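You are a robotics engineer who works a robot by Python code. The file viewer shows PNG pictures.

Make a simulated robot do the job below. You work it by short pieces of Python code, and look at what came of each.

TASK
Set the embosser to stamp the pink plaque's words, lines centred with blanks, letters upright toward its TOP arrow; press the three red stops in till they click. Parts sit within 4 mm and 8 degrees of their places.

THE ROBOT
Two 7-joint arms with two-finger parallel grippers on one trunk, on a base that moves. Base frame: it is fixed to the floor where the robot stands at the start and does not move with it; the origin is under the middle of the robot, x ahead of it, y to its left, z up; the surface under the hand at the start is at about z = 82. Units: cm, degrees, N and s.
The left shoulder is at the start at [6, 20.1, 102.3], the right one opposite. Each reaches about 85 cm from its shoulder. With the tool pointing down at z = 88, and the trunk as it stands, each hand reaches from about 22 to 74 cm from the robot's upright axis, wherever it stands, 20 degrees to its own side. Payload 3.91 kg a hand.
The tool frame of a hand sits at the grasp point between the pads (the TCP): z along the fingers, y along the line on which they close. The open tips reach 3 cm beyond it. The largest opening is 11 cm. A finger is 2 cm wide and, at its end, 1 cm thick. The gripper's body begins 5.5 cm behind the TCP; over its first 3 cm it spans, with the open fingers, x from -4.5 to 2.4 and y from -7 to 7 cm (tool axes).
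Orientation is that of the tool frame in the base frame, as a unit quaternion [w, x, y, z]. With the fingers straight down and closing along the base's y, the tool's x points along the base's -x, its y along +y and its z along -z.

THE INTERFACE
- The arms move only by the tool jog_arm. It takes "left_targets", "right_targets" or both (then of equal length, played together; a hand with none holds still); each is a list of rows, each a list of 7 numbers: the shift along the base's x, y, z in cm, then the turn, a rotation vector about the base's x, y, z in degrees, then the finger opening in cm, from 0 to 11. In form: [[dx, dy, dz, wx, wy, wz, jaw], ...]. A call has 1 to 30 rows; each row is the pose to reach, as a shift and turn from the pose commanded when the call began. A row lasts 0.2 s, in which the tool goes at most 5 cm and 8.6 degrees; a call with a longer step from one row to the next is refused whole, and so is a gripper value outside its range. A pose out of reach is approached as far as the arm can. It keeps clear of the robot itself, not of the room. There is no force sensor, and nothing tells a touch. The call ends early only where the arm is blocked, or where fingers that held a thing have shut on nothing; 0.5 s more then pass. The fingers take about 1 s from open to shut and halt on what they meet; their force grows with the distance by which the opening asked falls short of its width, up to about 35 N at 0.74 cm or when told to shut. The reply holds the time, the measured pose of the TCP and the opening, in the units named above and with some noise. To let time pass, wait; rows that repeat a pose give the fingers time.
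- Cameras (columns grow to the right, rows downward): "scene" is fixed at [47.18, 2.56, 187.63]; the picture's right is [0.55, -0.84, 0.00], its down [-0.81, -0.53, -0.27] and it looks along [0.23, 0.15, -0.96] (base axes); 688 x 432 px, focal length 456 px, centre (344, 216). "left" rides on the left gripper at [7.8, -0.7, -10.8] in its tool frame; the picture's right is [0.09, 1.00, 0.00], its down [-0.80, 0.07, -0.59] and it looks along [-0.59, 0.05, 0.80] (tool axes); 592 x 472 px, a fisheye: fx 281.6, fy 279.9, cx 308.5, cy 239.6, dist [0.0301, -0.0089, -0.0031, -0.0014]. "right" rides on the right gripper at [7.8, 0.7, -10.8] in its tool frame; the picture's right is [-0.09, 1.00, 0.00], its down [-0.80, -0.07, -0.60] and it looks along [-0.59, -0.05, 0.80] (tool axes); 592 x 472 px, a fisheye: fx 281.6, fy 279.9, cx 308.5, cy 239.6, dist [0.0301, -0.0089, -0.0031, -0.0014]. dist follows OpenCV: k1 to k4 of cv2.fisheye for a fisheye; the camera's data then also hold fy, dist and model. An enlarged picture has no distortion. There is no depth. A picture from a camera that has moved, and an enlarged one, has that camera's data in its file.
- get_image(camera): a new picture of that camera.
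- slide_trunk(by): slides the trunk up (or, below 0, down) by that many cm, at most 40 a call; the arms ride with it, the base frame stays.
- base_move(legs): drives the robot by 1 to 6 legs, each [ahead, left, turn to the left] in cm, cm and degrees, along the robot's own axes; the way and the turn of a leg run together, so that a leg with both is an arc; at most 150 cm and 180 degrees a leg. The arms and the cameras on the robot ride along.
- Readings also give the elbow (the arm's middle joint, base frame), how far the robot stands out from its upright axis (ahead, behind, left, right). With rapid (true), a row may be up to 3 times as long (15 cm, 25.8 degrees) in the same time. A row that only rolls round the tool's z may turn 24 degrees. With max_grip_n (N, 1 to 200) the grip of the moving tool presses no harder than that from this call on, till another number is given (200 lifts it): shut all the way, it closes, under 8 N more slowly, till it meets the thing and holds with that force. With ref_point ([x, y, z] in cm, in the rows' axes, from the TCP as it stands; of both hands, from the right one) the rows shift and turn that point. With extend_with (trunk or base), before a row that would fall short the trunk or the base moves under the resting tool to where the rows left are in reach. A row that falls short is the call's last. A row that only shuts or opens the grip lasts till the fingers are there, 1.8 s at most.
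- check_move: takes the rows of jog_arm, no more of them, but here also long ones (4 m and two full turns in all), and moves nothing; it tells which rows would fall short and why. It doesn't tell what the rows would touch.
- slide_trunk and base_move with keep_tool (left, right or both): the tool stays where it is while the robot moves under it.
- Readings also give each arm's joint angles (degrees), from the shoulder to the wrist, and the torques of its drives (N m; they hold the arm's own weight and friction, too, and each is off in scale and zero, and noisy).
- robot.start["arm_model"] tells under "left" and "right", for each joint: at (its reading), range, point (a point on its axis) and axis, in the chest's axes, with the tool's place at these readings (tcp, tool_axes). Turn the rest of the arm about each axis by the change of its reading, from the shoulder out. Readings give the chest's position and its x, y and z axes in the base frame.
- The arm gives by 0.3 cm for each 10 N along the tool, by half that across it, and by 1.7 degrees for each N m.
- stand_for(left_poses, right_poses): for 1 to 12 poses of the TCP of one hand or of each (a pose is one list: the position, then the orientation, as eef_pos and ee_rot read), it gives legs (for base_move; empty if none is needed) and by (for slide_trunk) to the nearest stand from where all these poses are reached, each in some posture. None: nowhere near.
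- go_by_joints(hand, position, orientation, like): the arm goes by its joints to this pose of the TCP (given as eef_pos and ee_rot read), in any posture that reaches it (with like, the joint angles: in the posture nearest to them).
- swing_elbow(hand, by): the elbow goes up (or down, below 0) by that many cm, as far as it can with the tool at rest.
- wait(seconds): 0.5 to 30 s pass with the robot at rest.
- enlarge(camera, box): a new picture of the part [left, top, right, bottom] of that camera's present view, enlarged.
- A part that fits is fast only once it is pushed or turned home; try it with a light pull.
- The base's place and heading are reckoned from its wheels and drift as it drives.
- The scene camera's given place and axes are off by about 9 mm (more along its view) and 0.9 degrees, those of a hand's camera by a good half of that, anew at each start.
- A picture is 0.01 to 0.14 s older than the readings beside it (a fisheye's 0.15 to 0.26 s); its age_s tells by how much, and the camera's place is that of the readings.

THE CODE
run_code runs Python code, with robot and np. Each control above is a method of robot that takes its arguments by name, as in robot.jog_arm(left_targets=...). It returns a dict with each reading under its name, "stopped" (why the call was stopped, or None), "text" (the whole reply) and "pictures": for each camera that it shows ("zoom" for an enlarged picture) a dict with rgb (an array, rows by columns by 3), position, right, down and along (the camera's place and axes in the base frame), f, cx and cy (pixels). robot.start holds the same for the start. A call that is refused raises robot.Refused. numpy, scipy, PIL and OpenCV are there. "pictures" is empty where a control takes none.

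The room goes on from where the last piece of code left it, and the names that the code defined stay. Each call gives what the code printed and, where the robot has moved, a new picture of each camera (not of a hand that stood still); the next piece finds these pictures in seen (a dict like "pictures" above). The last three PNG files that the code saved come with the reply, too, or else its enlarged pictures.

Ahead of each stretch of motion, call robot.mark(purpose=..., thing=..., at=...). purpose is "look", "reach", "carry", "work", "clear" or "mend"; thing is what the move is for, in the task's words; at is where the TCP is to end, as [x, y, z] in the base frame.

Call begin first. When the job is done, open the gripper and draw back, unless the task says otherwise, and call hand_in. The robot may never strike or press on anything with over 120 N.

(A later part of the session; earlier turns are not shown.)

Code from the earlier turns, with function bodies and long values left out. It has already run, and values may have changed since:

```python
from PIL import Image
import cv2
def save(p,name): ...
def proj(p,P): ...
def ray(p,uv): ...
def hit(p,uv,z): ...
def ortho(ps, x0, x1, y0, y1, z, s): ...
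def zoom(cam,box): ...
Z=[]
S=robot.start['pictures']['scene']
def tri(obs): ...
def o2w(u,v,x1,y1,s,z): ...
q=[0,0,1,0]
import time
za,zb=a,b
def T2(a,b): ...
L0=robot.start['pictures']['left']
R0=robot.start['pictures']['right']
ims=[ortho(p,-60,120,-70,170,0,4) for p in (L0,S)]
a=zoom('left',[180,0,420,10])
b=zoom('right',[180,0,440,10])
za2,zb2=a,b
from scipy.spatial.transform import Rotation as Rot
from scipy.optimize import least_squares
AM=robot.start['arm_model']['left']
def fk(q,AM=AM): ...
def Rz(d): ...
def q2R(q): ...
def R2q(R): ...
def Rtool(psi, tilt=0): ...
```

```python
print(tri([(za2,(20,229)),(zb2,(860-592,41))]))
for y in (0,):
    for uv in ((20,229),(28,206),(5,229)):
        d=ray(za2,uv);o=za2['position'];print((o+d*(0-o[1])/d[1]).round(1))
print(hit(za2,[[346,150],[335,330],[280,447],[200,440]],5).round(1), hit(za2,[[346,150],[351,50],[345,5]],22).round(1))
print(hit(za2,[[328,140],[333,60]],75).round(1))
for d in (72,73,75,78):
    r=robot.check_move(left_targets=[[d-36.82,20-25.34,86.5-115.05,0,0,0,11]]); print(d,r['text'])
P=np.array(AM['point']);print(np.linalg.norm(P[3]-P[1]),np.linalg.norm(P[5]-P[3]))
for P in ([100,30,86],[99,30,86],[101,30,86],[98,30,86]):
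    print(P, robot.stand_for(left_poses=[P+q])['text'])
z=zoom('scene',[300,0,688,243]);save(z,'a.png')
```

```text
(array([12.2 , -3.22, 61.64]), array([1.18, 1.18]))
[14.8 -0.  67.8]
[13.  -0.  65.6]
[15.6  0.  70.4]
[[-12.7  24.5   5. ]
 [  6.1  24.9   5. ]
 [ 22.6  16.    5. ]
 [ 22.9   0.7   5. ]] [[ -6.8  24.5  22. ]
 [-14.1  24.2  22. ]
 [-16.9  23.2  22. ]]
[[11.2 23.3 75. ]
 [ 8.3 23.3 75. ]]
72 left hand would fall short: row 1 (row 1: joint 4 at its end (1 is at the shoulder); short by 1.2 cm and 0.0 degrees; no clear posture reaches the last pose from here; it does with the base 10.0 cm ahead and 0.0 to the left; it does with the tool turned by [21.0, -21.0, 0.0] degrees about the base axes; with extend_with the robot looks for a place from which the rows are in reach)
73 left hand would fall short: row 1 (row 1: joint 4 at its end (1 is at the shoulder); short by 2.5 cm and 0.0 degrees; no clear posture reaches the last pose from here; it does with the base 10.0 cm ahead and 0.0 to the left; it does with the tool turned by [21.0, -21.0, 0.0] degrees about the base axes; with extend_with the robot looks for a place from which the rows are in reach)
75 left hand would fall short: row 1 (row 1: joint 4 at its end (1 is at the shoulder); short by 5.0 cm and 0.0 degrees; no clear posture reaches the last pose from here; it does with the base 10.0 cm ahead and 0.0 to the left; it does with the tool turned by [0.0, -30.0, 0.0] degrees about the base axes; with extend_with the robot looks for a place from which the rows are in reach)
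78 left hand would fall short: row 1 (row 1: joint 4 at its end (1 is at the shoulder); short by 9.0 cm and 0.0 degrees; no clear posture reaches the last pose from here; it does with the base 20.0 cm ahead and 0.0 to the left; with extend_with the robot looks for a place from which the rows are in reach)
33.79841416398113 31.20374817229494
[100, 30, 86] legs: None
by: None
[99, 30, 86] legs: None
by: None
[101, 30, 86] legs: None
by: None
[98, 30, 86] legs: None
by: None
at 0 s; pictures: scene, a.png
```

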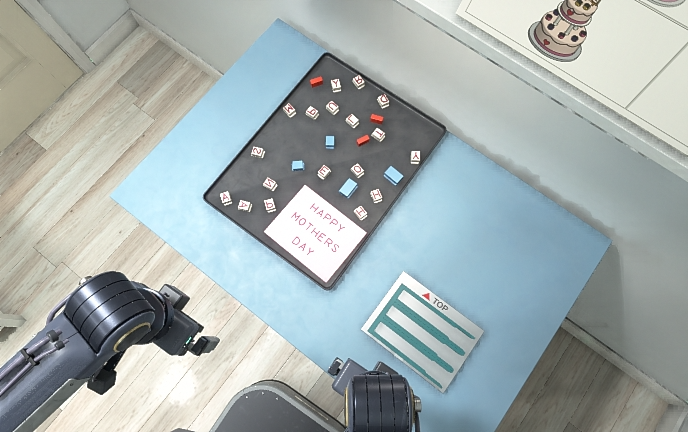

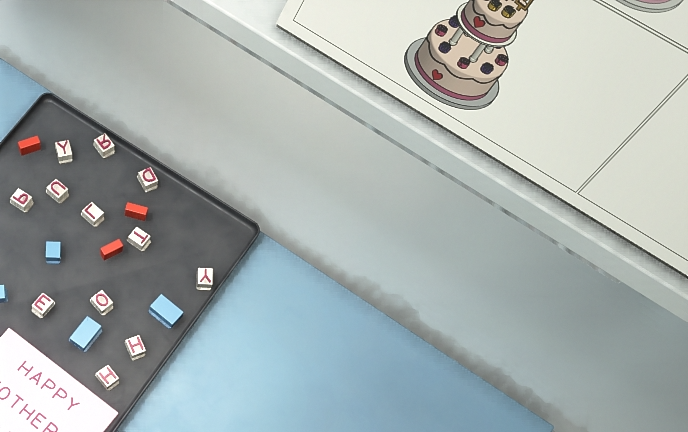

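```python
a=zoom('left',[115,160,235,280]); b=zoom('left',[385,175,505,295])
F11=(a,b)
Image.fromarray(np.hstack([a['rgb'],b['rgb']])).save('a.png')
a=zoom('left',[170,165,230,225]); b=zoom('left',[390,180,450,240])
F11z=(a,b)
def gam(im,g=0.6): return (255*(im/255.)**g).astype(np.uint8)
Image.fromarray(gam(np.hstack([a['rgb'],b['rgb']]))).save('b.png')
Rt=q2R(robot.start['left_ee_rot']);pt=np.array(robot.start['left_eef_pos'])
for p,s in ((a,-1),(b,1)):
    print(p['f'],proj(p,[pt+Rt@np.array([x,s*5.5,3]) for x in (-1,0,1)]).round(0))
```

```text
2208.5 [[475. 464.]
 [460. 342.]
 [443. 211.]]
2208.5 [[ 87. 446.]
 [126. 333.]
 [167. 211.]]
at 0 s; pictures: a.png, b.png
```

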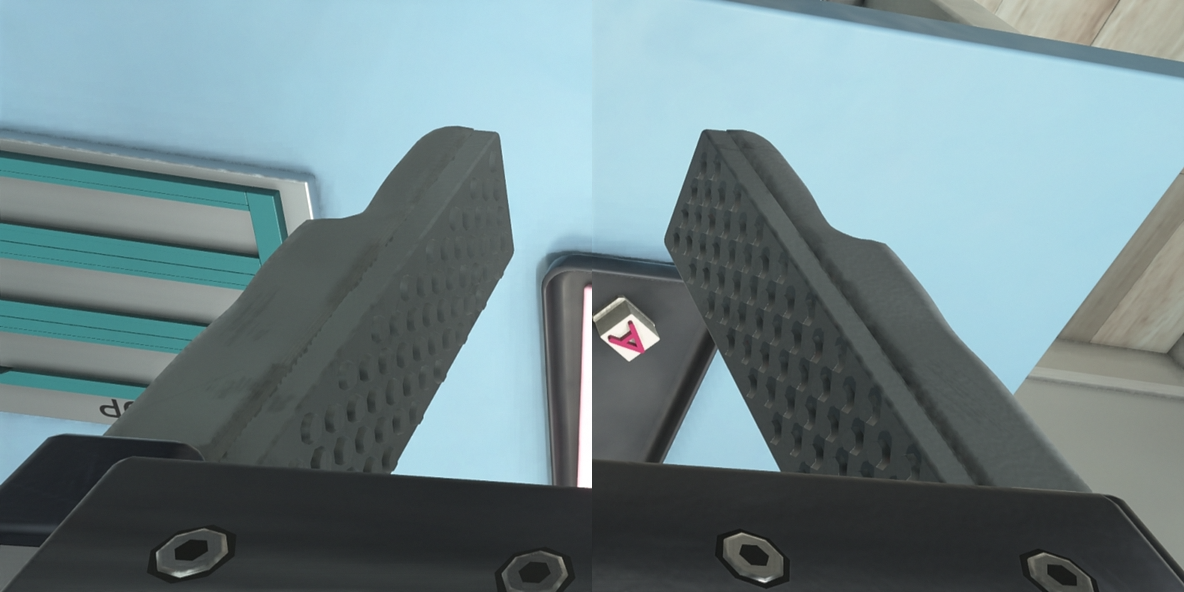

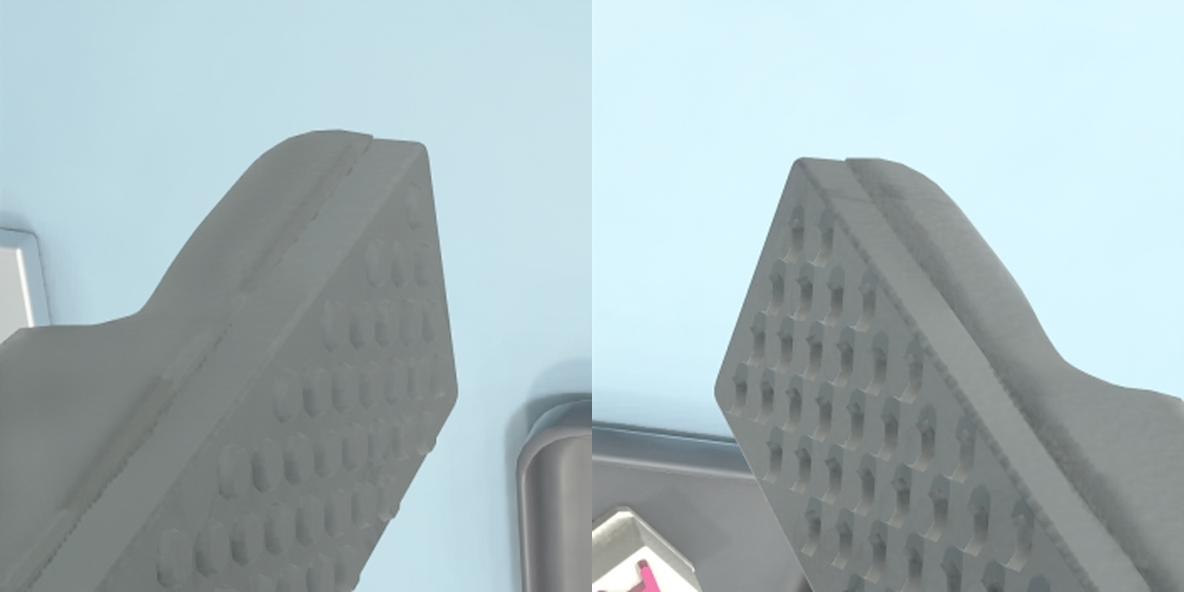

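```python
robot.mark(purpose='reach',thing='letters and blanks on the tray',at=[38.5,-0.6,115])
r=robot.base_move(legs=[[7.8,30.4,0],[0,12.5,-94.3]])
print(r['text']); last=r
```

```text
time: 5.9
left_eef_pos: [39.78, 0.91, 115.14]
left_ee_rot: [0.0, 0.723, 0.691, 0.001]
left_finger_gap: 11.0
left_joint angles: [-10.1, 0.2, 2.3, 90.8, -19.6, 93.3, 12.0]
left_joint torques: [-2.85, -8.28, 1.86, -3.99, 0.01, 0.0, -0.05]
left_elbow: [47.43, 31.29, 133.9]
right_eef_pos: [9.17, -5.11, 109.0]
right_ee_rot: [-0.001, 0.723, 0.691, 0.0]
right_finger_gap: 11.0
right_joint angles: [-34.3, 26.7, -3.8, 81.5, -15.6, 82.6, 34.3]
right_joint torques: [-4.62, -10.67, 1.61, -7.16, 0.13, 0.03, -0.01]
right_elbow: [-6.98, 21.34, 133.45]
trunk travel left (down, up): [-46.7, 12.3]
robot x, y, heading: [16.26, 38.62, -92.4]
stands out: [49.5, 28.7, 38.6, 29.7]
chest position: [16.28, 38.73, 102.22]
chest axes: [[-0.0455, -0.999, -0.0015], [0.999, -0.0455, -0.0005], [0.0005, -0.0015, 1.0]]
at 6 s; pictures: scene, right, left
```

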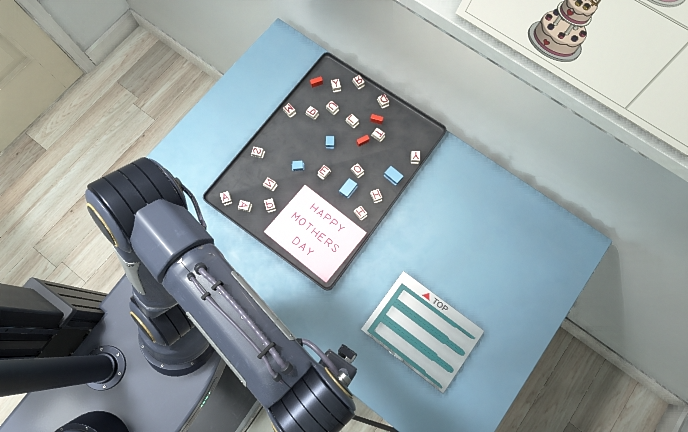

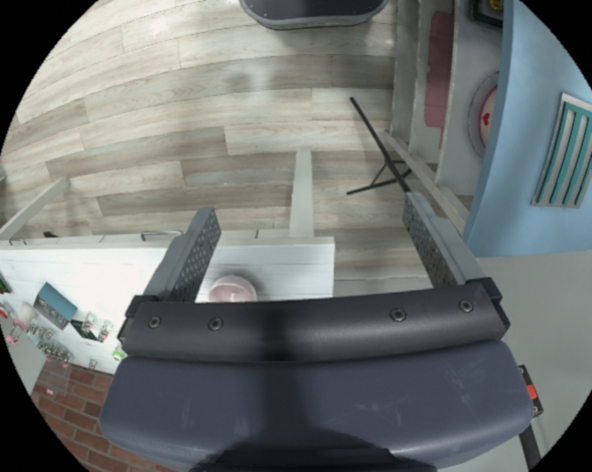

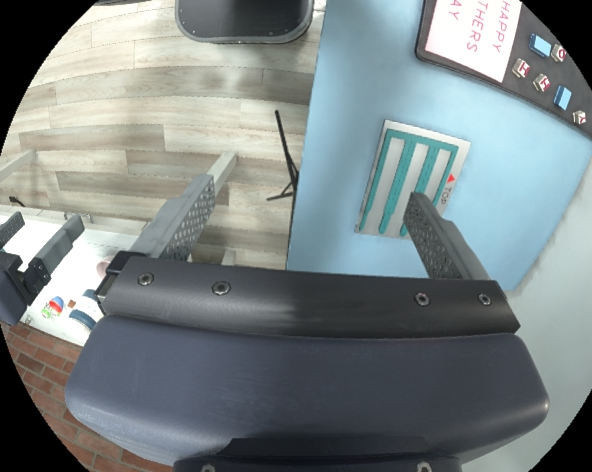

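```python
for i in range(3):
    r=robot.get_image(camera='left'); p=r['pictures']['left']; print(r.keys(),r.get('time'),p['position'],p['right'],r['text'])
V1=[zoom('left',b) for b in ([350,110,480,245],[500,20,592,130],[410,0,530,100])]
Image.fromarray(np.hstack([v['rgb'] for v in V1])).save('a.png')
for v in V1: print(v['position'],v['right'],v['along'],v['f'],v['cx'],v['cy'])
def cam_in_tool(p,r):
    Rt=q2R(r['left_ee_rot']);pt=np.array(r['left_eef_pos'])
    return Rt.T@(p['position']-pt), Rt.T@np.array([p['right'],p['down'],p['along']]).T
print(cam_in_tool(L0,robot.start)); print(cam_in_tool(V1[0],last))
z=zoom('scene',[130,280,300,432]);save(z,'b.png')
```

```text
dict_keys(['stopped', 'text', 'taken', 'pictures']) None [ 39.61   8.68 125.93] [ 9.992e-01  4.100e-02 -2.000e-04] taken
dict_keys(['stopped', 'text', 'taken', 'pictures']) None [ 39.61   8.68 125.93] [ 9.992e-01  4.100e-02 -2.000e-04] taken
dict_keys(['stopped', 'text', 'taken', 'pictures']) None [ 39.61   8.68 125.93] [ 9.992e-01  4.100e-02 -2.000e-04] taken
[ 39.61   8.68 125.93] [ 9.992e-01  4.100e-02 -2.000e-04] [ 0.0241 -0.5919 -0.8057] 986.3 -146.7 565.9
[ 39.61   8.68 125.93] [ 9.992e-01  4.100e-02 -2.000e-04] [ 0.0241 -0.5919 -0.8057] 357.3 -174.3 766.0
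[ 39.61   8.68 125.93] [ 9.992e-01  4.100e-02 -2.000e-04] [ 0.0241 -0.5919 -0.8057] 341.1 -139.7 731.3
(array([  7.77      ,  -0.88195826, -10.97825804]), array([[ 0.089     , -0.8017    , -0.5911    ],
       [ 0.99599841,  0.07061306,  0.05420969],
       [-0.001792  , -0.59354241,  0.80479319]]))
(array([  7.76994611,  -0.50642771, -10.77948832]), array([[ 0.08615896, -0.80171684, -0.591368  ],
       [ 0.99632094,  0.07039774,  0.04973929],
       [ 0.00170119, -0.59346296,  0.8049154 ]]))
at 6 s; pictures: a.png, b.png
```

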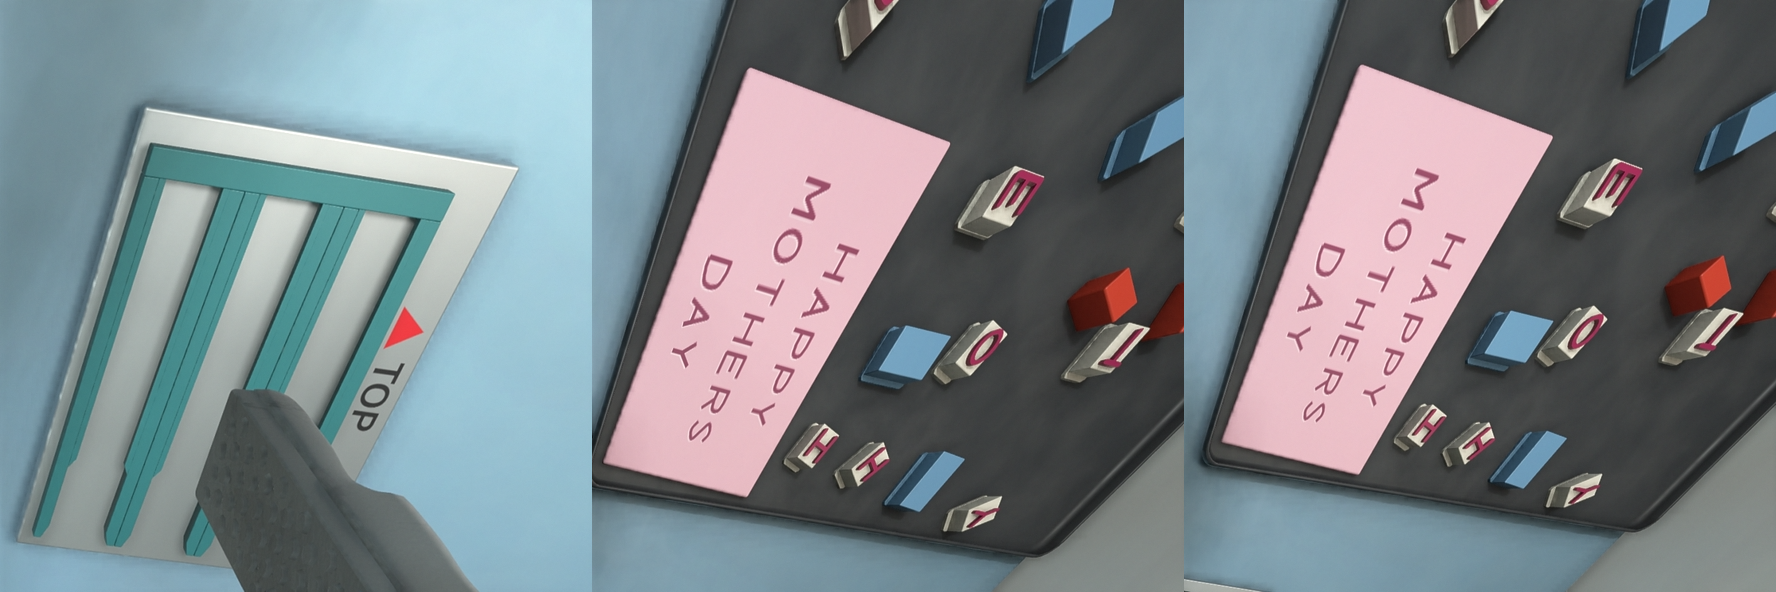

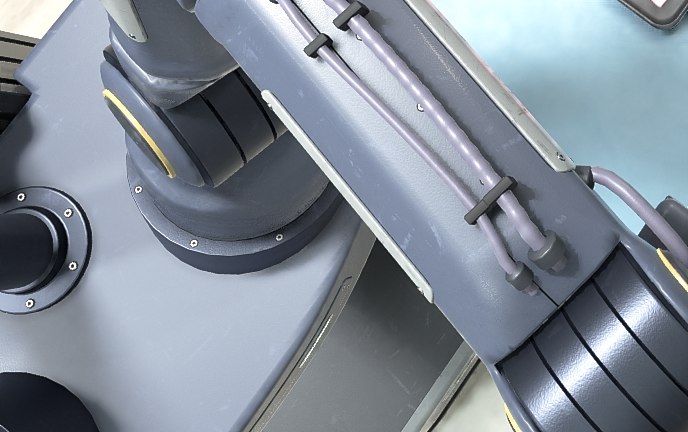

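```python
from scipy.ndimage import map_coordinates, gaussian_filter
def prism(poly,z0,z1):
    poly=np.array(poly,float);n=len(poly)
    return np.vstack([np.c_[poly,np.full(n,z0)],np.c_[poly,np.full(n,z1)]])
def pedges(V,which='btv'):
    n=len(V)//2;E=[]
    for i in range(n):
        j=(i+1)%n
        if 'b' in which:E.append((V[i],V[j]))
        if 't' in which:E.append((V[n+i],V[n+j]))
        if 'v' in which:E.append((V[i],V[n+i]))
    return E
def planes(V):
    n=len(V)//2;c=V.mean(0);N=[];D=[]
    tr=[(0,1,2),(n,n+1,n+2)]+[(i,(i+1)%n,n+i) for i in range(n)]
    for a,b,d in tr:
        m=np.cross(V[b]-V[a],V[d]-V[a]);m/=np.linalg.norm(m)+1e-12
        if m@(V[a]-c)<0:m=-m
        N.append(m);D.append(m@V[a])
    return np.array(N),np.array(D)
def occluded(P,o,solids,eps=0.012):
    occ=np.zeros(len(P),bool);d=o-P
    for V in solids:
        N,D=planes(V);num=(D-eps)-P@N.T;den=d@N.T
        with np.errstate(all='ignore'):t=num/den
        t1=np.where(den>0,t,np.inf).min(1);t0=np.where(den<0,t,-np.inf).max(1)
        occ|=np.maximum(t0,0)<np.minimum(t1,1)
    return occ
def rect(a,b):return [(-a,-b),(a,-b),(a,b),(-a,b)]
DIM=dict(ha=0.96,hb=1.2,H=1.7,fa=1.0,fb=1.5,t=0.3,c=0.2,Hb=1.7,sa=0.6,sb=1.5,sH=1.8)
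def part_local(kind,D):
    if kind=='stop':
        V=prism(rect(D['sa'],D['sb']),0,D['sH']);return np.array(pedges(V)),[V]
    e=D['fa'] if kind=='B2' else 0
    fa,fb,c=D['fa']+e,D['fb'],D['c']
    F=prism([(-fa+c,-fb),(fa-c,-fb),(fa,-fb+c),(fa,fb-c),(fa-c,fb),(-fa+c,fb),(-fa,fb-c),(-fa,-fb+c)],0,D['t'])
    B=prism(rect(D['ha']+e,D['hb']),D['t'],D['H'] if kind=='L' else D['Hb'])
    E=pedges(F,'b')+[x for i,x in enumerate(pedges(F,'t')) if i not in (2,6)]+pedges(B,'tv')+[x for i,x in enumerate(pedges(B,'b')) if i in (0,2)]
    return np.array(E),[F,B]
def place(ES,R,t):
    E,Ss=ES;return E@R.T+t,[V@R.T+t for V in Ss]
def prep(p):
    if 'fl' not in p: p['fl']=np.stack([gaussian_filter(np.sqrt(p['rgb'][...,k]/255.).astype(np.float32)*255,0.8) for k in range(3)])
    return p['fl']
def match(p,E,solids,N,step=5,gmin=1.2):
    im=prep(p);h,w=im.shape[1:]
    dep=(E-p['position'])@p['along']
    uv=proj(p,E);L=np.linalg.norm(uv[:,1]-uv[:,0],axis=1);idx=[];ts=[]
    for i,l in enumerate(L):
        if l<7 or dep[i].min()<1:continue
        n=int(min(max(1,(l-6)//step),400));t=(3+(np.arange(n)+.5)/n*(l-6))/l
        idx+=[i]*n;ts+=list(t)
    idx=np.array(idx,int);ts=np.array(ts)
    P=E[idx,0]*(1-ts[:,None])+E[idx,1]*ts[:,None];u=proj(p,P)
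    ok=(u[:,0]>N+3)&(u[:,0]<w-N-4)&(u[:,1]>N+3)&(u[:,1]<h-N-4)
    ok&=~occluded(P,p['position'],solids)
    idx,ts,u=idx[ok],ts[ok],u[ok]
    if len(idx)==0: return idx,ts,u,u
    tg=(uv[idx,1]-uv[idx,0])/L[idx,None];nr=np.c_[-tg[:,1],tg[:,0]]
    s=np.arange(-N-1,N+1.01,0.5)
    G=u[:,None,None]+nr[:,None,None]*s[None,:,None,None]+tg[:,None,None]*np.array([-2,0,2.])[None,None,:,None]
    pr=np.stack([map_coordinates(im[k],[G[...,1],G[...,0]],order=1).mean(2) for k in range(3)],-1)
    g=np.linalg.norm(pr[:,2:]-pr[:,:-2],axis=-1)/1.73;s=s[1:-1]
    pk=(g[:,1:-1]>=g[:,:-2])&(g[:,1:-1]>=g[:,2:])&(g[:,1:-1]>gmin)
    sc=np.where(pk,np.sqrt(g[:,1:-1])*np.exp(-0.5*(s[1:-1]/(0.7*N))**2),0)
    k=sc.argmax(1)+1;ok=sc.max(1)>0;ar=np.arange(len(k))
    a,b,c=g[ar,k-1],g[ar,k],g[ar,k+1]
    off=s[k]+0.25*(a-c)/(a-2*b+c-1e-9)
    return idx[ok],ts[ok],(u+nr*off[:,None])[ok],nr[ok]
def resid(p,E,m):
    idx,ts,q,nr=m
    if len(idx)==0:return np.zeros(0)
    P=E[idx,0]*(1-ts[:,None])+E[idx,1]*ts[:,None]
    return ((proj(p,P)-q)*nr).sum(1)
def fit(fn,x0,Ns=(12,8,5,3,3),prior=None,step=5):
    # fn(x)-> list of (camera,E,solids)
    x=np.array(x0,float)
    for N in Ns:
        ms=[match(p,E,So,N,step) for p,E,So in fn(x)]
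        def f(x):
            r=[resid(p,E,m) for (p,E,So),m in zip(fn(x),ms)]
            r=np.concatenate(r);c=max(0.6,N/5)
            r=np.sign(r)*c*np.sqrt(np.log1p((r/c)**2))
            return r if prior is None else np.r_[r,prior(x)]
        o=least_squares(f,x,max_nfev=12,method='lm' if False else 'trf');x=o.x
    r=np.concatenate([resid(p,E,m) for (p,E,So),m in zip(fn(x),ms)])
    return x,dict(n=len(r),med=round(float(np.median(abs(r))),2),inl=round(float((abs(r)<1.2).mean()),2))
def draw(p,E,solids,im=None,col=(0,255,0),sc=1):
    im=(cv2.resize(p['rgb'],None,fx=sc,fy=sc,interpolation=cv2.INTER_CUBIC) if im is None else im).copy()
    for a,b in E:
        n=int(np.clip(np.linalg.norm(np.diff(proj(p,[a,b]),axis=0))*sc/4,2,400))
        t=np.linspace(0,1,n)[:,None];P=a*(1-t)+b*t
        for u in proj(p,P[~occluded(P,p['position'],solids)]):
            u=np.round((u+.5)*sc-.5).astype(int)
            if 0<=u[0]<im.shape[1] and 0<=u[1]<im.shape[0]: im[u[1],u[0]]=col
    return im
# name: kind, pixel of top centre in the top view, azimuth of letter-up
init={'R':('L',409,98,-115),'D':('L',605,127,55),'Y1':('L',302,192,40),'U':('L',368,337,-96),'L':('L',520,343,-97),'T':('L',701,334,-92),'Y2':('L',959,338,-152),
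'P1':('L',287,431,-90),'M':('L',159,492,76),'O':('L',718,597,72),'H1':('L',892,667,53),'H2':('L',871,803,76),'E':('L',562,711,178),'S':('L',160,823,112),'N':('L',338,946,90),
'P2':('L',413,1048,-131),'A1':('L',173,1153,50),'A2':('L',292,1135,-72),'b1':('B1',484,532,28),'b2':('B1',410,763,127),'B1':('B2',917,506,-8),'B2':('B2',736,720,88),
's1':('stop',189,242,-37),'s2':('stop',639,252,108),'s3':('stop',643,420,-27)}
def best(ps,P):
    sc=[]
    for p in ps:
        u=proj(p,P);h,w=p['rgb'].shape[:2];sc.append(min(u[0],w-u[0],u[1],h-u[1]))
    return ps[int(np.argmax(sc))]
PT={}
for k,(kind,u,v,psi) in init.items():
    P=o2w(u,v,108,52,24,84);PT[k]=dict(kind=kind,x=np.array([P[0],P[1],psi]),sp=best(Z,P))
ZF=82.3
def pm(kind,x,zf,D=None): return place(part_local(kind,D or DIM),Rz(x[2]-90),np.array([x[0],x[1],zf]))
def fitall():
    for k,o in PT.items():
        o['x'],o['q']=fit(lambda x:[(o['sp'],*pm(o['kind'],x,ZF))],o['x'],Ns=(6,4,3,2))
def fitdim(keys):
    global DIM
    def fn(x):
        D=dict(DIM,**dict(zip(keys,x)));loc={k:part_local(k,D) for k in ('L','B1','B2','stop')}
        return [(o['sp'],*place(loc[o['kind']],Rz(o['x'][2]-90),np.array([o['x'][0]+x[-2],o['x'][1]+x[-1],ZF]))) for o in PT.values()]
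    x,q=fit(fn,[DIM[k] for k in keys]+[0,0],Ns=(4,3));DIM=dict(DIM,**dict(zip(keys,x.round(3))));print(DIM,q)
t0=time.time()
for it in range(3):
    fitall();fitdim(list(DIM))
fitall();print(time.time()-t0)
ims=[]
for k,o in PT.items():
    print(k,o['x'].round(2),o['q'])
    im=draw(o['sp'],*pm(o['kind'],o['x'],ZF),sc=2);u=(proj(o['sp'],[*o['x'][:2],83.2])*2).astype(int)
    im=np.pad(im,((130,130),(130,130),(0,0)));ims.append(im[u[1]:u[1]+260,u[0]:u[0]+260])
Image.fromarray(np.vstack([np.hstack(ims[i:i+5]) for i in range(0,25,5)])).save('a.png')
```

```text
{'ha': np.float64(1.0), 'hb': np.float64(1.207), 'H': np.float64(1.587), 'fa': np.float64(0.993), 'fb': np.float64(1.508), 't': np.float64(0.318), 'c': np.float64(0.159), 'Hb': np.float64(1.599), 'sa': np.float64(0.606), 'sb': np.float64(1.514), 'sH': np.float64(1.784)} {'n': 1738, 'med': 0.35, 'inl': 0.92}
{'ha': np.float64(1.002), 'hb': np.float64(1.211), 'H': np.float64(1.589), 'fa': np.float64(0.993), 'fb': np.float64(1.494), 't': np.float64(0.366), 'c': np.float64(7164.673), 'Hb': np.float64(1.608), 'sa': np.float64(0.606), 'sb': np.float64(1.51), 'sH': np.float64(1.808)} {'n': 1404, 'med': 0.19, 'inl': 0.91}
{'ha': np.float64(1.001), 'hb': np.float64(1.211), 'H': np.float64(1.607), 'fa': np.float64(0.999), 'fb': np.float64(-8778957.403), 't': np.float64(0.38), 'c': np.float64(9804377.042), 'Hb': np.float64(1.625), 'sa': np.float64(0.606), 'sb': np.float64(1.509), 'sH': np.float64(1.84)} {'n': 1194, 'med': 0.14, 'inl': 0.98}
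3.4046759605407715
R [ 103.92   34.98 -113.41] {'n': 42, 'med': 0.09, 'inl': 1.0}
D [102.73  26.74  58.79] {'n': 42, 'med': 0.13, 'inl': 1.0}
Y1 [99.92 39.39 45.72] {'n': 43, 'med': 0.12, 'inl': 1.0}
U [  94.03   36.63 -100.03] {'n': 42, 'med': 0.09, 'inl': 1.0}
L [  93.7    30.36 -101.49] {'n': 42, 'med': 0.16, 'inl': 0.98}
T [ 94.05  22.82 -94.63] {'n': 44, 'med': 0.14, 'inl': 1.0}
Y2 [  93.93   12.   -149.85] {'n': 45, 'med': 0.07, 'inl': 1.0}
P1 [ 90.    40.13 -92.3 ] {'n': 41, 'med': 0.14, 'inl': 0.95}
M [87.44 45.39 75.25] {'n': 42, 'med': 0.08, 'inl': 1.0}
O [83.11 22.05 72.1 ] {'n': 45, 'med': 0.12, 'inl': 0.98}
H1 [80.13 14.74 54.44] {'n': 47, 'med': 0.08, 'inl': 1.0}
H2 [74.46 15.62 70.55] {'n': 47, 'med': 0.22, 'inl': 0.98}
E [ 78.34  28.64 174.23] {'n': 40, 'med': 0.12, 'inl': 0.97}
S [ 73.67  45.33 108.99] {'n': 42, 'med': 0.07, 'inl': 0.98}
N [68.55 37.94 91.13] {'n': 44, 'med': 0.11, 'inl': 0.98}
P2 [  64.23   34.83 -130.13] {'n': 47, 'med': 0.05, 'inl': 0.98}
A1 [59.89 44.73 52.78] {'n': 47, 'med': 0.03, 'inl': 1.0}
A2 [ 60.72  39.8  -70.79] {'n': 46, 'med': 0.1, 'inl': 0.98}
b1 [85.78 31.86 31.33] {'n': 45, 'med': 0.11, 'inl': 0.98}
b2 [ 76.15  34.96 127.8 ] {'n': 42, 'med': 0.26, 'inl': 0.9}
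B1 [86.86 13.93 -8.79] {'n': 77, 'med': 0.15, 'inl': 0.99}
B2 [78.02 21.45 85.83] {'n': 74, 'med': 0.14, 'inl': 1.0}
s1 [ 97.92  44.09 -36.47] {'n': 54, 'med': 0.23, 'inl': 0.96}
s2 [ 97.4   25.38 106.46] {'n': 55, 'med': 0.36, 'inl': 0.96}
s3 [ 90.49  25.14 -28.64] {'n': 56, 'med': 0.25, 'inl': 1.0}
at 6 s; pictures: a.png
```

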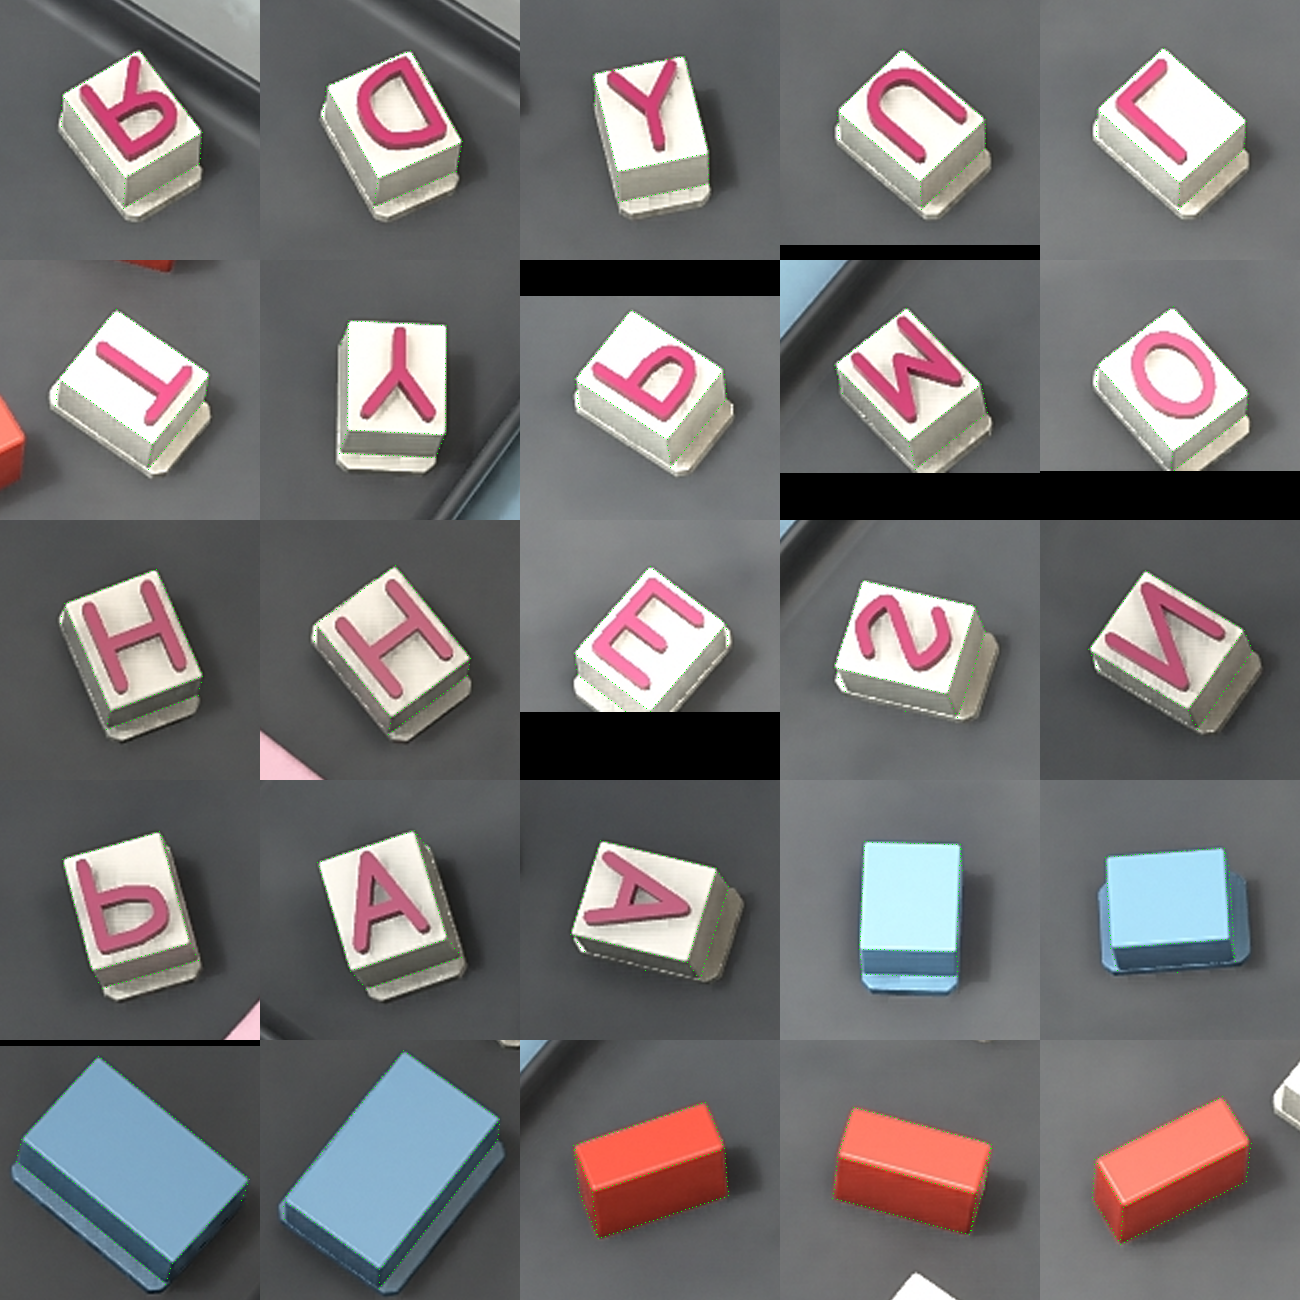

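```python
DIM=dict(ha=0.99,hb=1.2,H=1.6,fa=1.0,fb=1.5,t=0.3,c=0.2,Hb=1.6,sa=0.6,sb=1.5,sH=1.8)
ims=[]
for k,o in PT.items():
    uv=proj(S,[*o['x'][:2],83.2]);o['sp']=zoom('scene',[uv[0]-48,uv[1]-30,uv[0]+48,uv[1]+30])
fitall()
def localview(p,R,t,a0,a1,b0,b1,s):
    A=a0+np.arange(int((a1-a0)*s))/s;B=b1-np.arange(int((b1-b0)*s))/s
    P=t+A[None,:,None]*R[:,0]+B[:,None,None]*R[:,1]
    uv=proj(p,P).astype(np.float32);return cv2.remap(p['rgb'],uv[...,0],uv[...,1],cv2.INTER_CUBIC)
for k,o in PT.items():
    if o['kind']!='L':continue
    im=localview(o['sp'],Rz(o['x'][2]-90),np.array([*o['x'][:2],ZF+1.9]),-1.5,1.5,-1.5,1.5,70).copy()
    cv2.putText(im,k,(3,18),0,0.6,(0,255,0),2);ims.append(im)
Image.fromarray(np.vstack([np.hstack(ims[i:i+6]) for i in range(0,18,6)])).save('a.png')
ED=dict(p=4.4,hw=1.55,hl=1.25,h=0.7,Ll=13.7,Ll2=14.15,Lw=17.8,Lw2=18.65,fl=0.3,we=1.2,pa0=-2.4,pa1=19.5,pb0=-7.2,pb1=9.0,pt=0.8,ow=2.2)
def emb_local(D):
    E=[];So=[];h=D['h']
    Pl=prism([(D['pa0'],D['pb0']),(D['pa1'],D['pb0']),(D['pa1'],D['pb1']),(D['pa0'],D['pb1'])],-D['pt'],0)
    E+=pedges(Pl,'t');So.append(Pl);W=D['p']+D['ow']
    En=prism([(-D['we'],-W),(0,-W),(0,W),(-D['we'],W)],0,h);So.append(En)
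    E+=[e for i,e in enumerate(pedges(En,'t')) if i!=1]+pedges(En,'b')
    for r in (-1,0,1):
        c=r*D['p']
        E.append((np.array([0,c-D['hl'],h]),np.array([0,c+D['hl'],h])))
        for s in (-1,1):
            Wl=prism([(0,c+s*D['hw']),(D['Lw'],c+s*D['hw']),(D['Lw2'],c+s*(D['hw']+D['fl'])),(D['Lw2'],c+s*D['ow']),(0,c+s*D['ow'])],0,h);So.append(Wl)
            Lp=prism([(0,c+s*D['hl']),(D['Ll'],c+s*D['hl']),(D['Ll2'],c+s*D['hw']),(0,c+s*D['hw'])],D.get('hu',0.4),h);So.append(Lp)
            tp=pedges(Wl,'t');bt=pedges(Wl,'b')
            E+=[(Lp[6],Wl[6]),tp[1],tp[2],(np.array([D['Ll2'],c+s*D['hw'],0]),Wl[1]),bt[1],bt[2]]+pedges(Lp,'t')[:2]+pedges(Lp,'b')[:2]
            if r==s:E+=[tp[3],bt[3]]
    return np.array(E),So
def em(x,D=None): return place(emb_local(D or ED),Rz(x[3]-90),np.array(x[:3]))
ZE=[zoom('scene',[u,v,u+115,v+72]) for v in (265,325) for u in (350,385)]
P=o2w(200,449,70,3,40,83);xe=np.array([P[0]-0.05,P[1],82.8,-4.3])
x,q=fit(lambda x:[(p,*em([x[0],x[1],82.8,x[2]])) for p in ZE],xe[[0,1,3]],Ns=(6,4,3),step=10);xe[[0,1,3]]=x;print(xe,q)
keys=['p','hw','hl','Ll','Ll2','Lw','Lw2','fl','we','pa0','pa1','pb0','pb1','ow']
x0=np.r_[xe[[0,1,3]],[ED[k] for k in keys]]
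def fn(x):
    M=em([x[0],x[1],82.8,x[2]],dict(ED,**dict(zip(keys,x[3:]))));return [(p,*M) for p in ZE]
x,q=fit(fn,x0,Ns=(5,3,2),step=5,prior=lambda x:(x-x0)*3);print(x[:3],dict(zip(keys,x[3:].round(3).tolist())),q)
Image.fromarray(draw(*fn(x)[3],sc=2)).save('b.png')
```

```text
[58.71747013 -1.94142776 82.8        -4.33650829] {'n': 1617, 'med': 0.89, 'inl': 0.64}
[58.73639304 -1.9366156  -4.25079597] {'p': 4.453, 'hw': 1.557, 'hl': 1.253, 'Ll': 13.796, 'Ll2': 14.319, 'Lw': 17.972, 'Lw2': 18.76, 'fl': 0.259, 'we': 1.183, 'pa0': -2.422, 'pa1': 19.654, 'pb0': -7.246, 'pb1': 9.0, 'ow': 2.216} {'n': 3366, 'med': 0.27, 'inl': 0.98}
at 6 s; pictures: a.png, b.png
```

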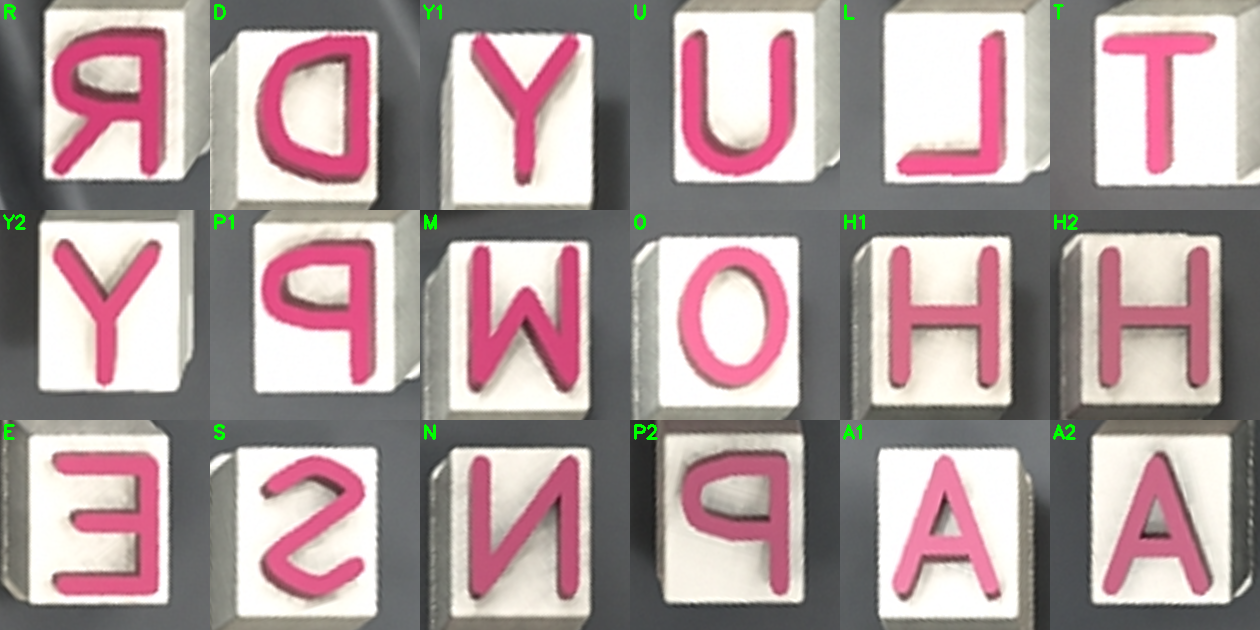

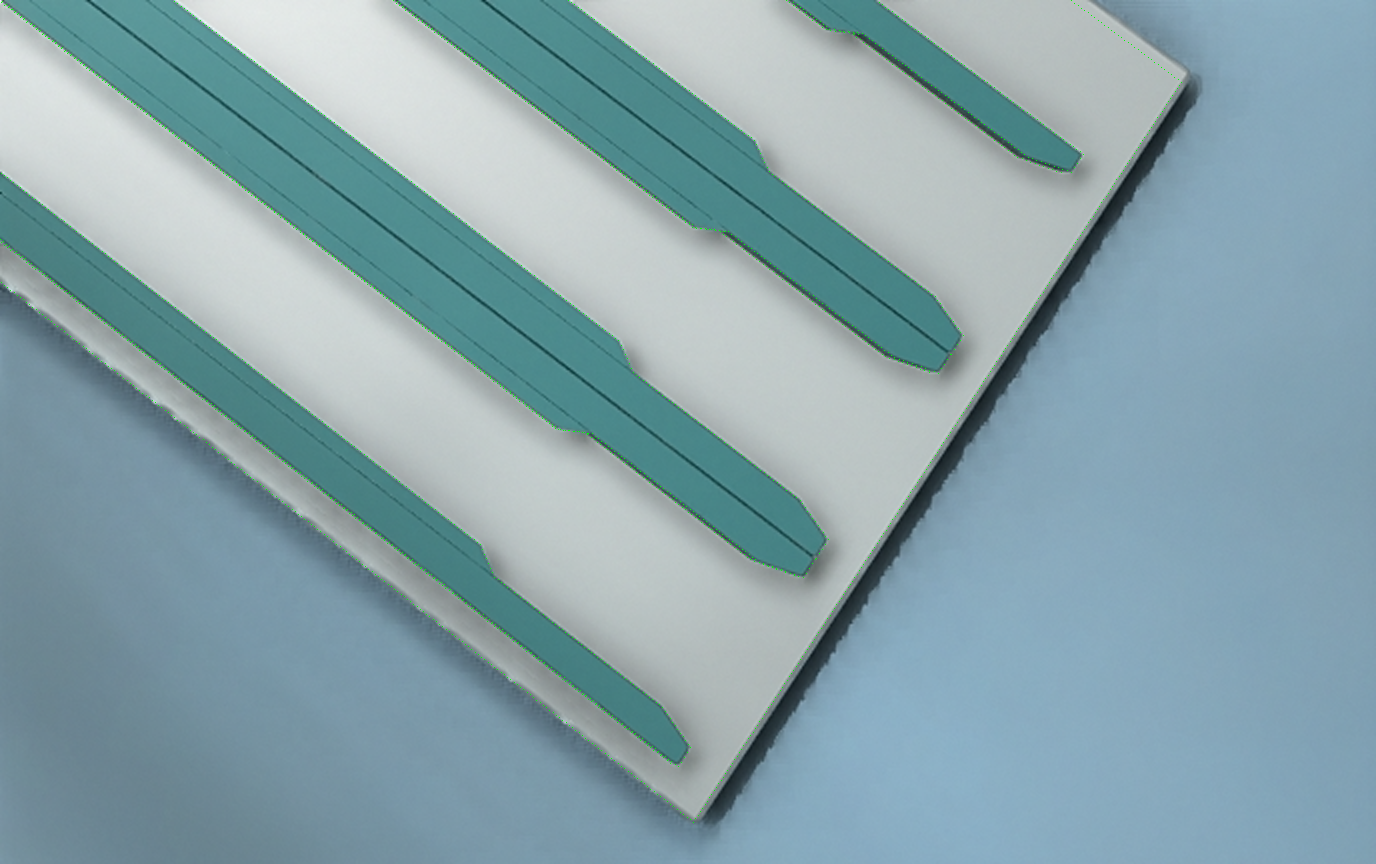

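```python
PT['M']['x'][2]-=180
ED.update(dict(zip(keys,x[3:].round(3).tolist())));ED['pb1']=9.22;xe[[0,1,3]]=x[:3]
# nominal mount
c5,s5=np.cos(np.radians(5)),np.sin(np.radians(5));sa_,ca_=0.5935,0.80483
RM0=np.array([[s5,c5,0],[-ca_*c5,ca_*s5,-sa_],[-sa_*c5,sa_*s5,ca_]]).T;tM0=np.array([7.80,-0.68,-10.83])
def camR(p):
    U,_,Vt=np.linalg.svd(np.array([p['right'],p['down'],p['along']]).T);return U@Vt
def toolpose(p):
    R=camR(p)@RM0.T;return R,p['position']-R@tM0
def setcam(p,R,t):
    prep(p);q=dict(p);q.update(position=t,right=R[:,0],down=R[:,1],along=R[:,2]);return q
def rv(v):return Rot.from_rotvec(np.radians(v)).as_matrix()
def tcam(p,m): return setcam(p,rv(m[3:6])@RM0,tM0+m[:3])
def wcam(p,m=None):
    m=MC if m is None else m
    R,t=toolpose(p);return setcam(p,R@rv(m[3:6])@RM0,t+R@(tM0+m[:3]))
def finger_edges(g,d=0.0,w=1.0):
    E=[]
    for s in(-1,1):
        y=s*(g/2+d)
        E+=[([-w+.1,y,3],[w-.1,y,3]),([-w,y,2.85],[-w,y,-2]),([w,y+s*.06,3],[w,y+s*.27,3])]
    return np.array(E,float)
obs=[(0,(1,-1),(426,142)),(0,(-1,-1),(459,397)),(1,(1,1),(204,156)),(1,(-1,1),(121,394))]
def f(m):
    return np.r_[np.concatenate([proj(tcam(F11z[i],m),[a[0],a[1]*5.53,3])-u for i,a,u in obs]),m[:3]/0.3,m[3:]/0.3]
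o=least_squares(f,np.zeros(6));print(o.x.round(3),o.fun.round(1));MC=o.x
x,q=fit(lambda m:[(tcam(p,m),finger_edges(11,0.03),[]) for p in F11+F11z],MC,Ns=(5,3,2),prior=lambda m:np.r_[m[:3]/0.3,m[3:]/0.3]);print(x.round(3),q)
Image.fromarray(gam(np.hstack([draw(tcam(p,x),finger_edges(11,0.03),[]) for p in F11]))).save('a.png')
MC=x
ims=[draw(wcam(V1[0]),*em(xe))]
p=wcam(V1[1]);im=None
for k,o in PT.items():
    if (np.r_[o['x'][:2],83]-p['position'])@p['along']>5: im=draw(p,*pm(o['kind'],o['x'],ZF),im=im)
Image.fromarray(np.hstack(ims+[im])).save('b.png')
```

```text
[-0.325 -0.079  0.112  0.44  -1.067 -0.136] [-0.6 -3.5  1.8  4.   1.4 -2.8 -2.8  2.7 -1.1 -0.3  0.4  1.5 -3.6 -0.5]
[-0.567 -0.163  0.013  0.156 -0.272 -0.221] {'n': 324, 'med': 0.11, 'inl': 0.94}
at 6 s; pictures: a.png, b.png
```

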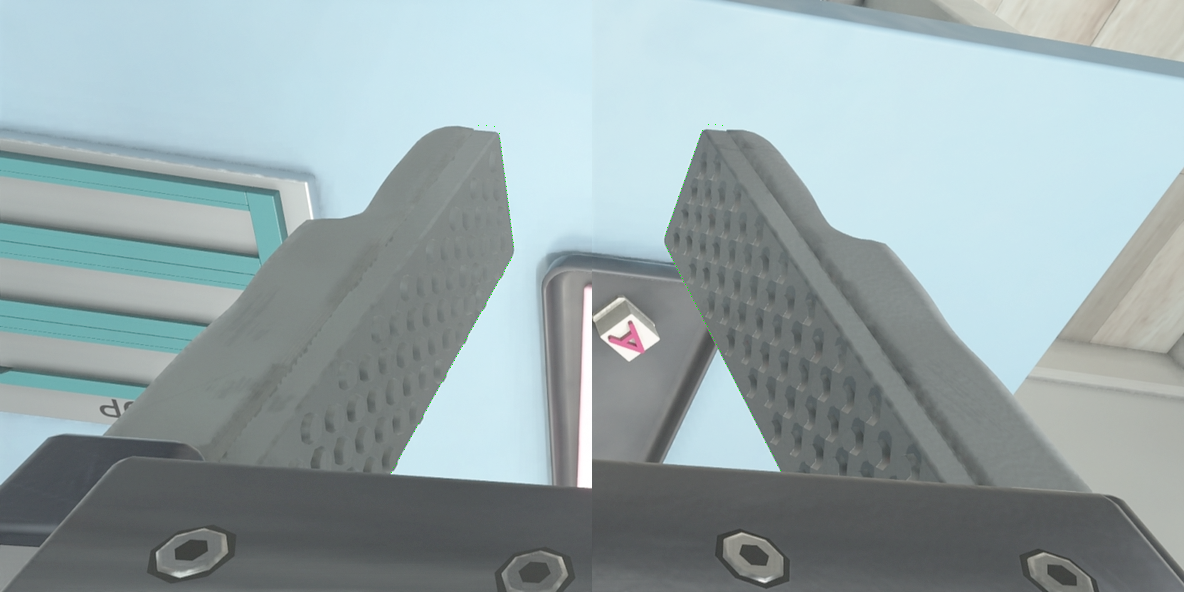

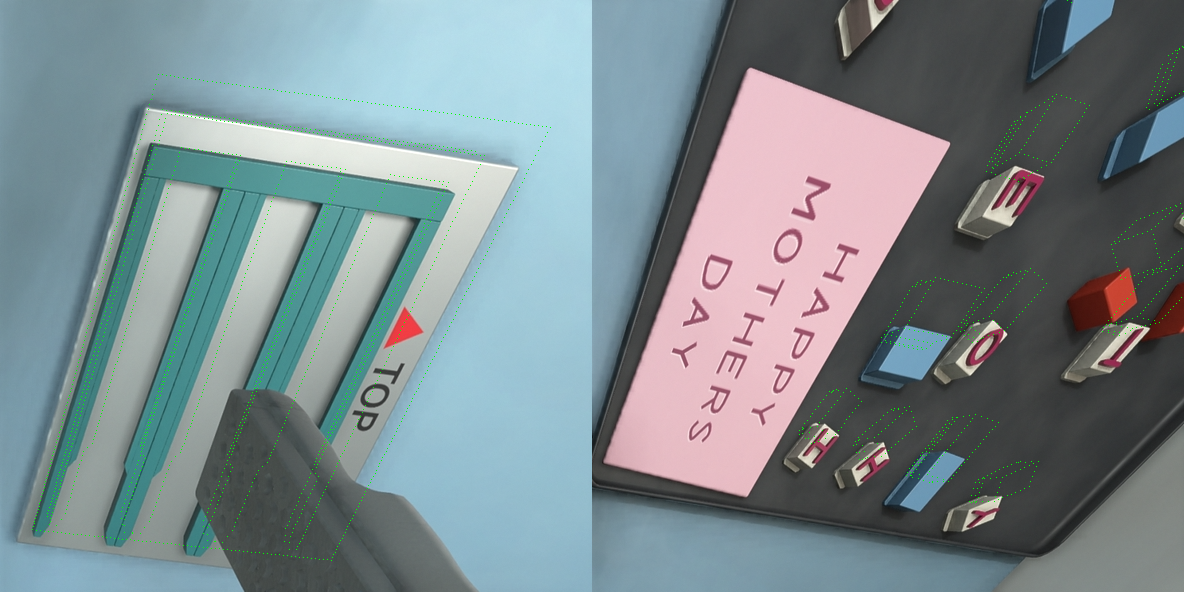

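```python
x,q=fit(lambda m:[(tcam(p,m),finger_edges(11,0.03,m[6]),[]) for p in F11+F11z],np.r_[MC+[0.045,0,0,0,0,0],0.955],Ns=(6,4,3,2),prior=lambda m:np.r_[m[:3]/0.3,m[3:6]/0.3]);print(x.round(3),q)
MC=x[:6];PW=x[6]
RS0=camR(S)
def scam(p,c=None):
    c=SC if c is None else c
    return setcam(p,rv(c[3:6])@RS0,S['position']+c[:3])
for k,o in PT.items(): o['uv']=proj(S,[*o['x'][:2],ZF+1.0]);o['x_s']=o['x'].copy()
uvE=proj(S,xe[:3]+Rz(xe[3]-90)@[9,0,0.7]);xe_s=xe.copy()
def from_scene(c,zf,ze):
    s=scam(S,c);X={k:np.r_[hit(s,o['uv'],zf+1.0)[:2],o['x_s'][2]+c[5]] for k,o in PT.items()}
    psi=xe_s[3]+c[5];return X,np.r_[hit(s,uvE,ze+0.7)-Rz(psi-90)@[9,0,0.7],psi]
man={'E':(1013,194),'O':(981,347),'B2':(920,353),'H2':(817,445),'B1':(935,481),'Y2':(981,512),'T':(1114,348)}
def f(x):
    X,e=from_scene(x[:6],x[6],x[7]);r=[]
    for k,u in man.items(): r+=list((proj(wcam(V1[1]),[*X[k][:2],x[6]+1.6])-[u[0]-592,u[1]])/2)
    for a,u in (((ED['pa0'],ED['pb0']),(147,108)),((ED['pa0'],ED['pb1']),(518,168)),((ED['pa1'],ED['pb0']),(22,543))):
        r+=list(proj(wcam(V1[0]),e[:3]+Rz(e[3]-90)@[*a,0])-u)
    return np.r_[r,x[:3]/1.0,x[3:6]/0.6,(x[6]-82.3)/0.5,(x[7]-x[6]-0.5)/0.3]
o=least_squares(f,np.r_[np.zeros(6),82.3,82.8]);print(o.x.round(2),o.fun.round(1))
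SC=o.x[:6];ZF=o.x[6];X,xe=from_scene(SC,ZF,o.x[7])
for k in PT:PT[k]['x']=X[k]
print(xe,{k:v.round(1).tolist() for k,v in X.items()})
ims=[draw(wcam(V1[0]),*em(xe))]
p=wcam(V1[1]);im=None
for k,o in PT.items():
    if (np.r_[o['x'][:2],83]-p['position'])@p['along']>5: im=draw(p,*pm(o['kind'],o['x'],ZF),im=im)
Image.fromarray(np.hstack(ims+[im])).save('b.png')
```

```text
[-0.531 -0.172  0.011  0.134 -0.259 -0.245  0.96 ] {'n': 325, 'med': 0.11, 'inl': 0.95}
[ 1.12 -0.59 -0.55 -0.41  0.52 -1.1  81.58 81.81] [-0.4  0.8  0.1  0.1 -2.9 -0.4  0.7  0.2 -1.6  0.1  0.5  0.2  2.8 -0.9
  0.2  1.8  1.4 -0.5 -1.8 -1.6  1.1 -0.6 -0.6 -0.7  0.9 -1.8 -1.4 -0.9]
[58.84687648 -3.54443158 81.81435654 -5.35236284] {'R': [104.4, 32.4, -114.3], 'D': [103.1, 24.2, 57.9], 'Y1': [100.5, 36.9, 44.9], 'U': [94.6, 34.2, -101.4], 'L': [94.2, 28.0, -102.7], 'T': [94.4, 20.5, -95.8], 'Y2': [94.1, 9.7, -150.7], 'P1': [90.7, 37.8, -93.7], 'M': [88.2, 43.1, -106.0], 'O': [83.6, 20.0, 71.0], 'H1': [80.5, 12.7, 53.3], 'H2': [74.8, 13.7, 69.6], 'E': [78.9, 26.6, 173.0], 'S': [74.6, 43.3, 108.1], 'N': [69.3, 36.1, 90.1], 'P2': [65.0, 33.1, -131.4], 'A1': [60.8, 43.0, 51.7], 'A2': [61.6, 38.1, -71.9], 'b1': [86.4, 29.7, 30.2], 'b2': [76.9, 33.0, 126.5], 'B1': [87.1, 11.8, -9.9], 'B2': [78.5, 19.5, 84.7], 's1': [98.6, 41.6, -37.4], 's2': [97.8, 23.0, 105.3], 's3': [90.9, 22.9, -29.7]}
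at 6 s; pictures: b.png
```

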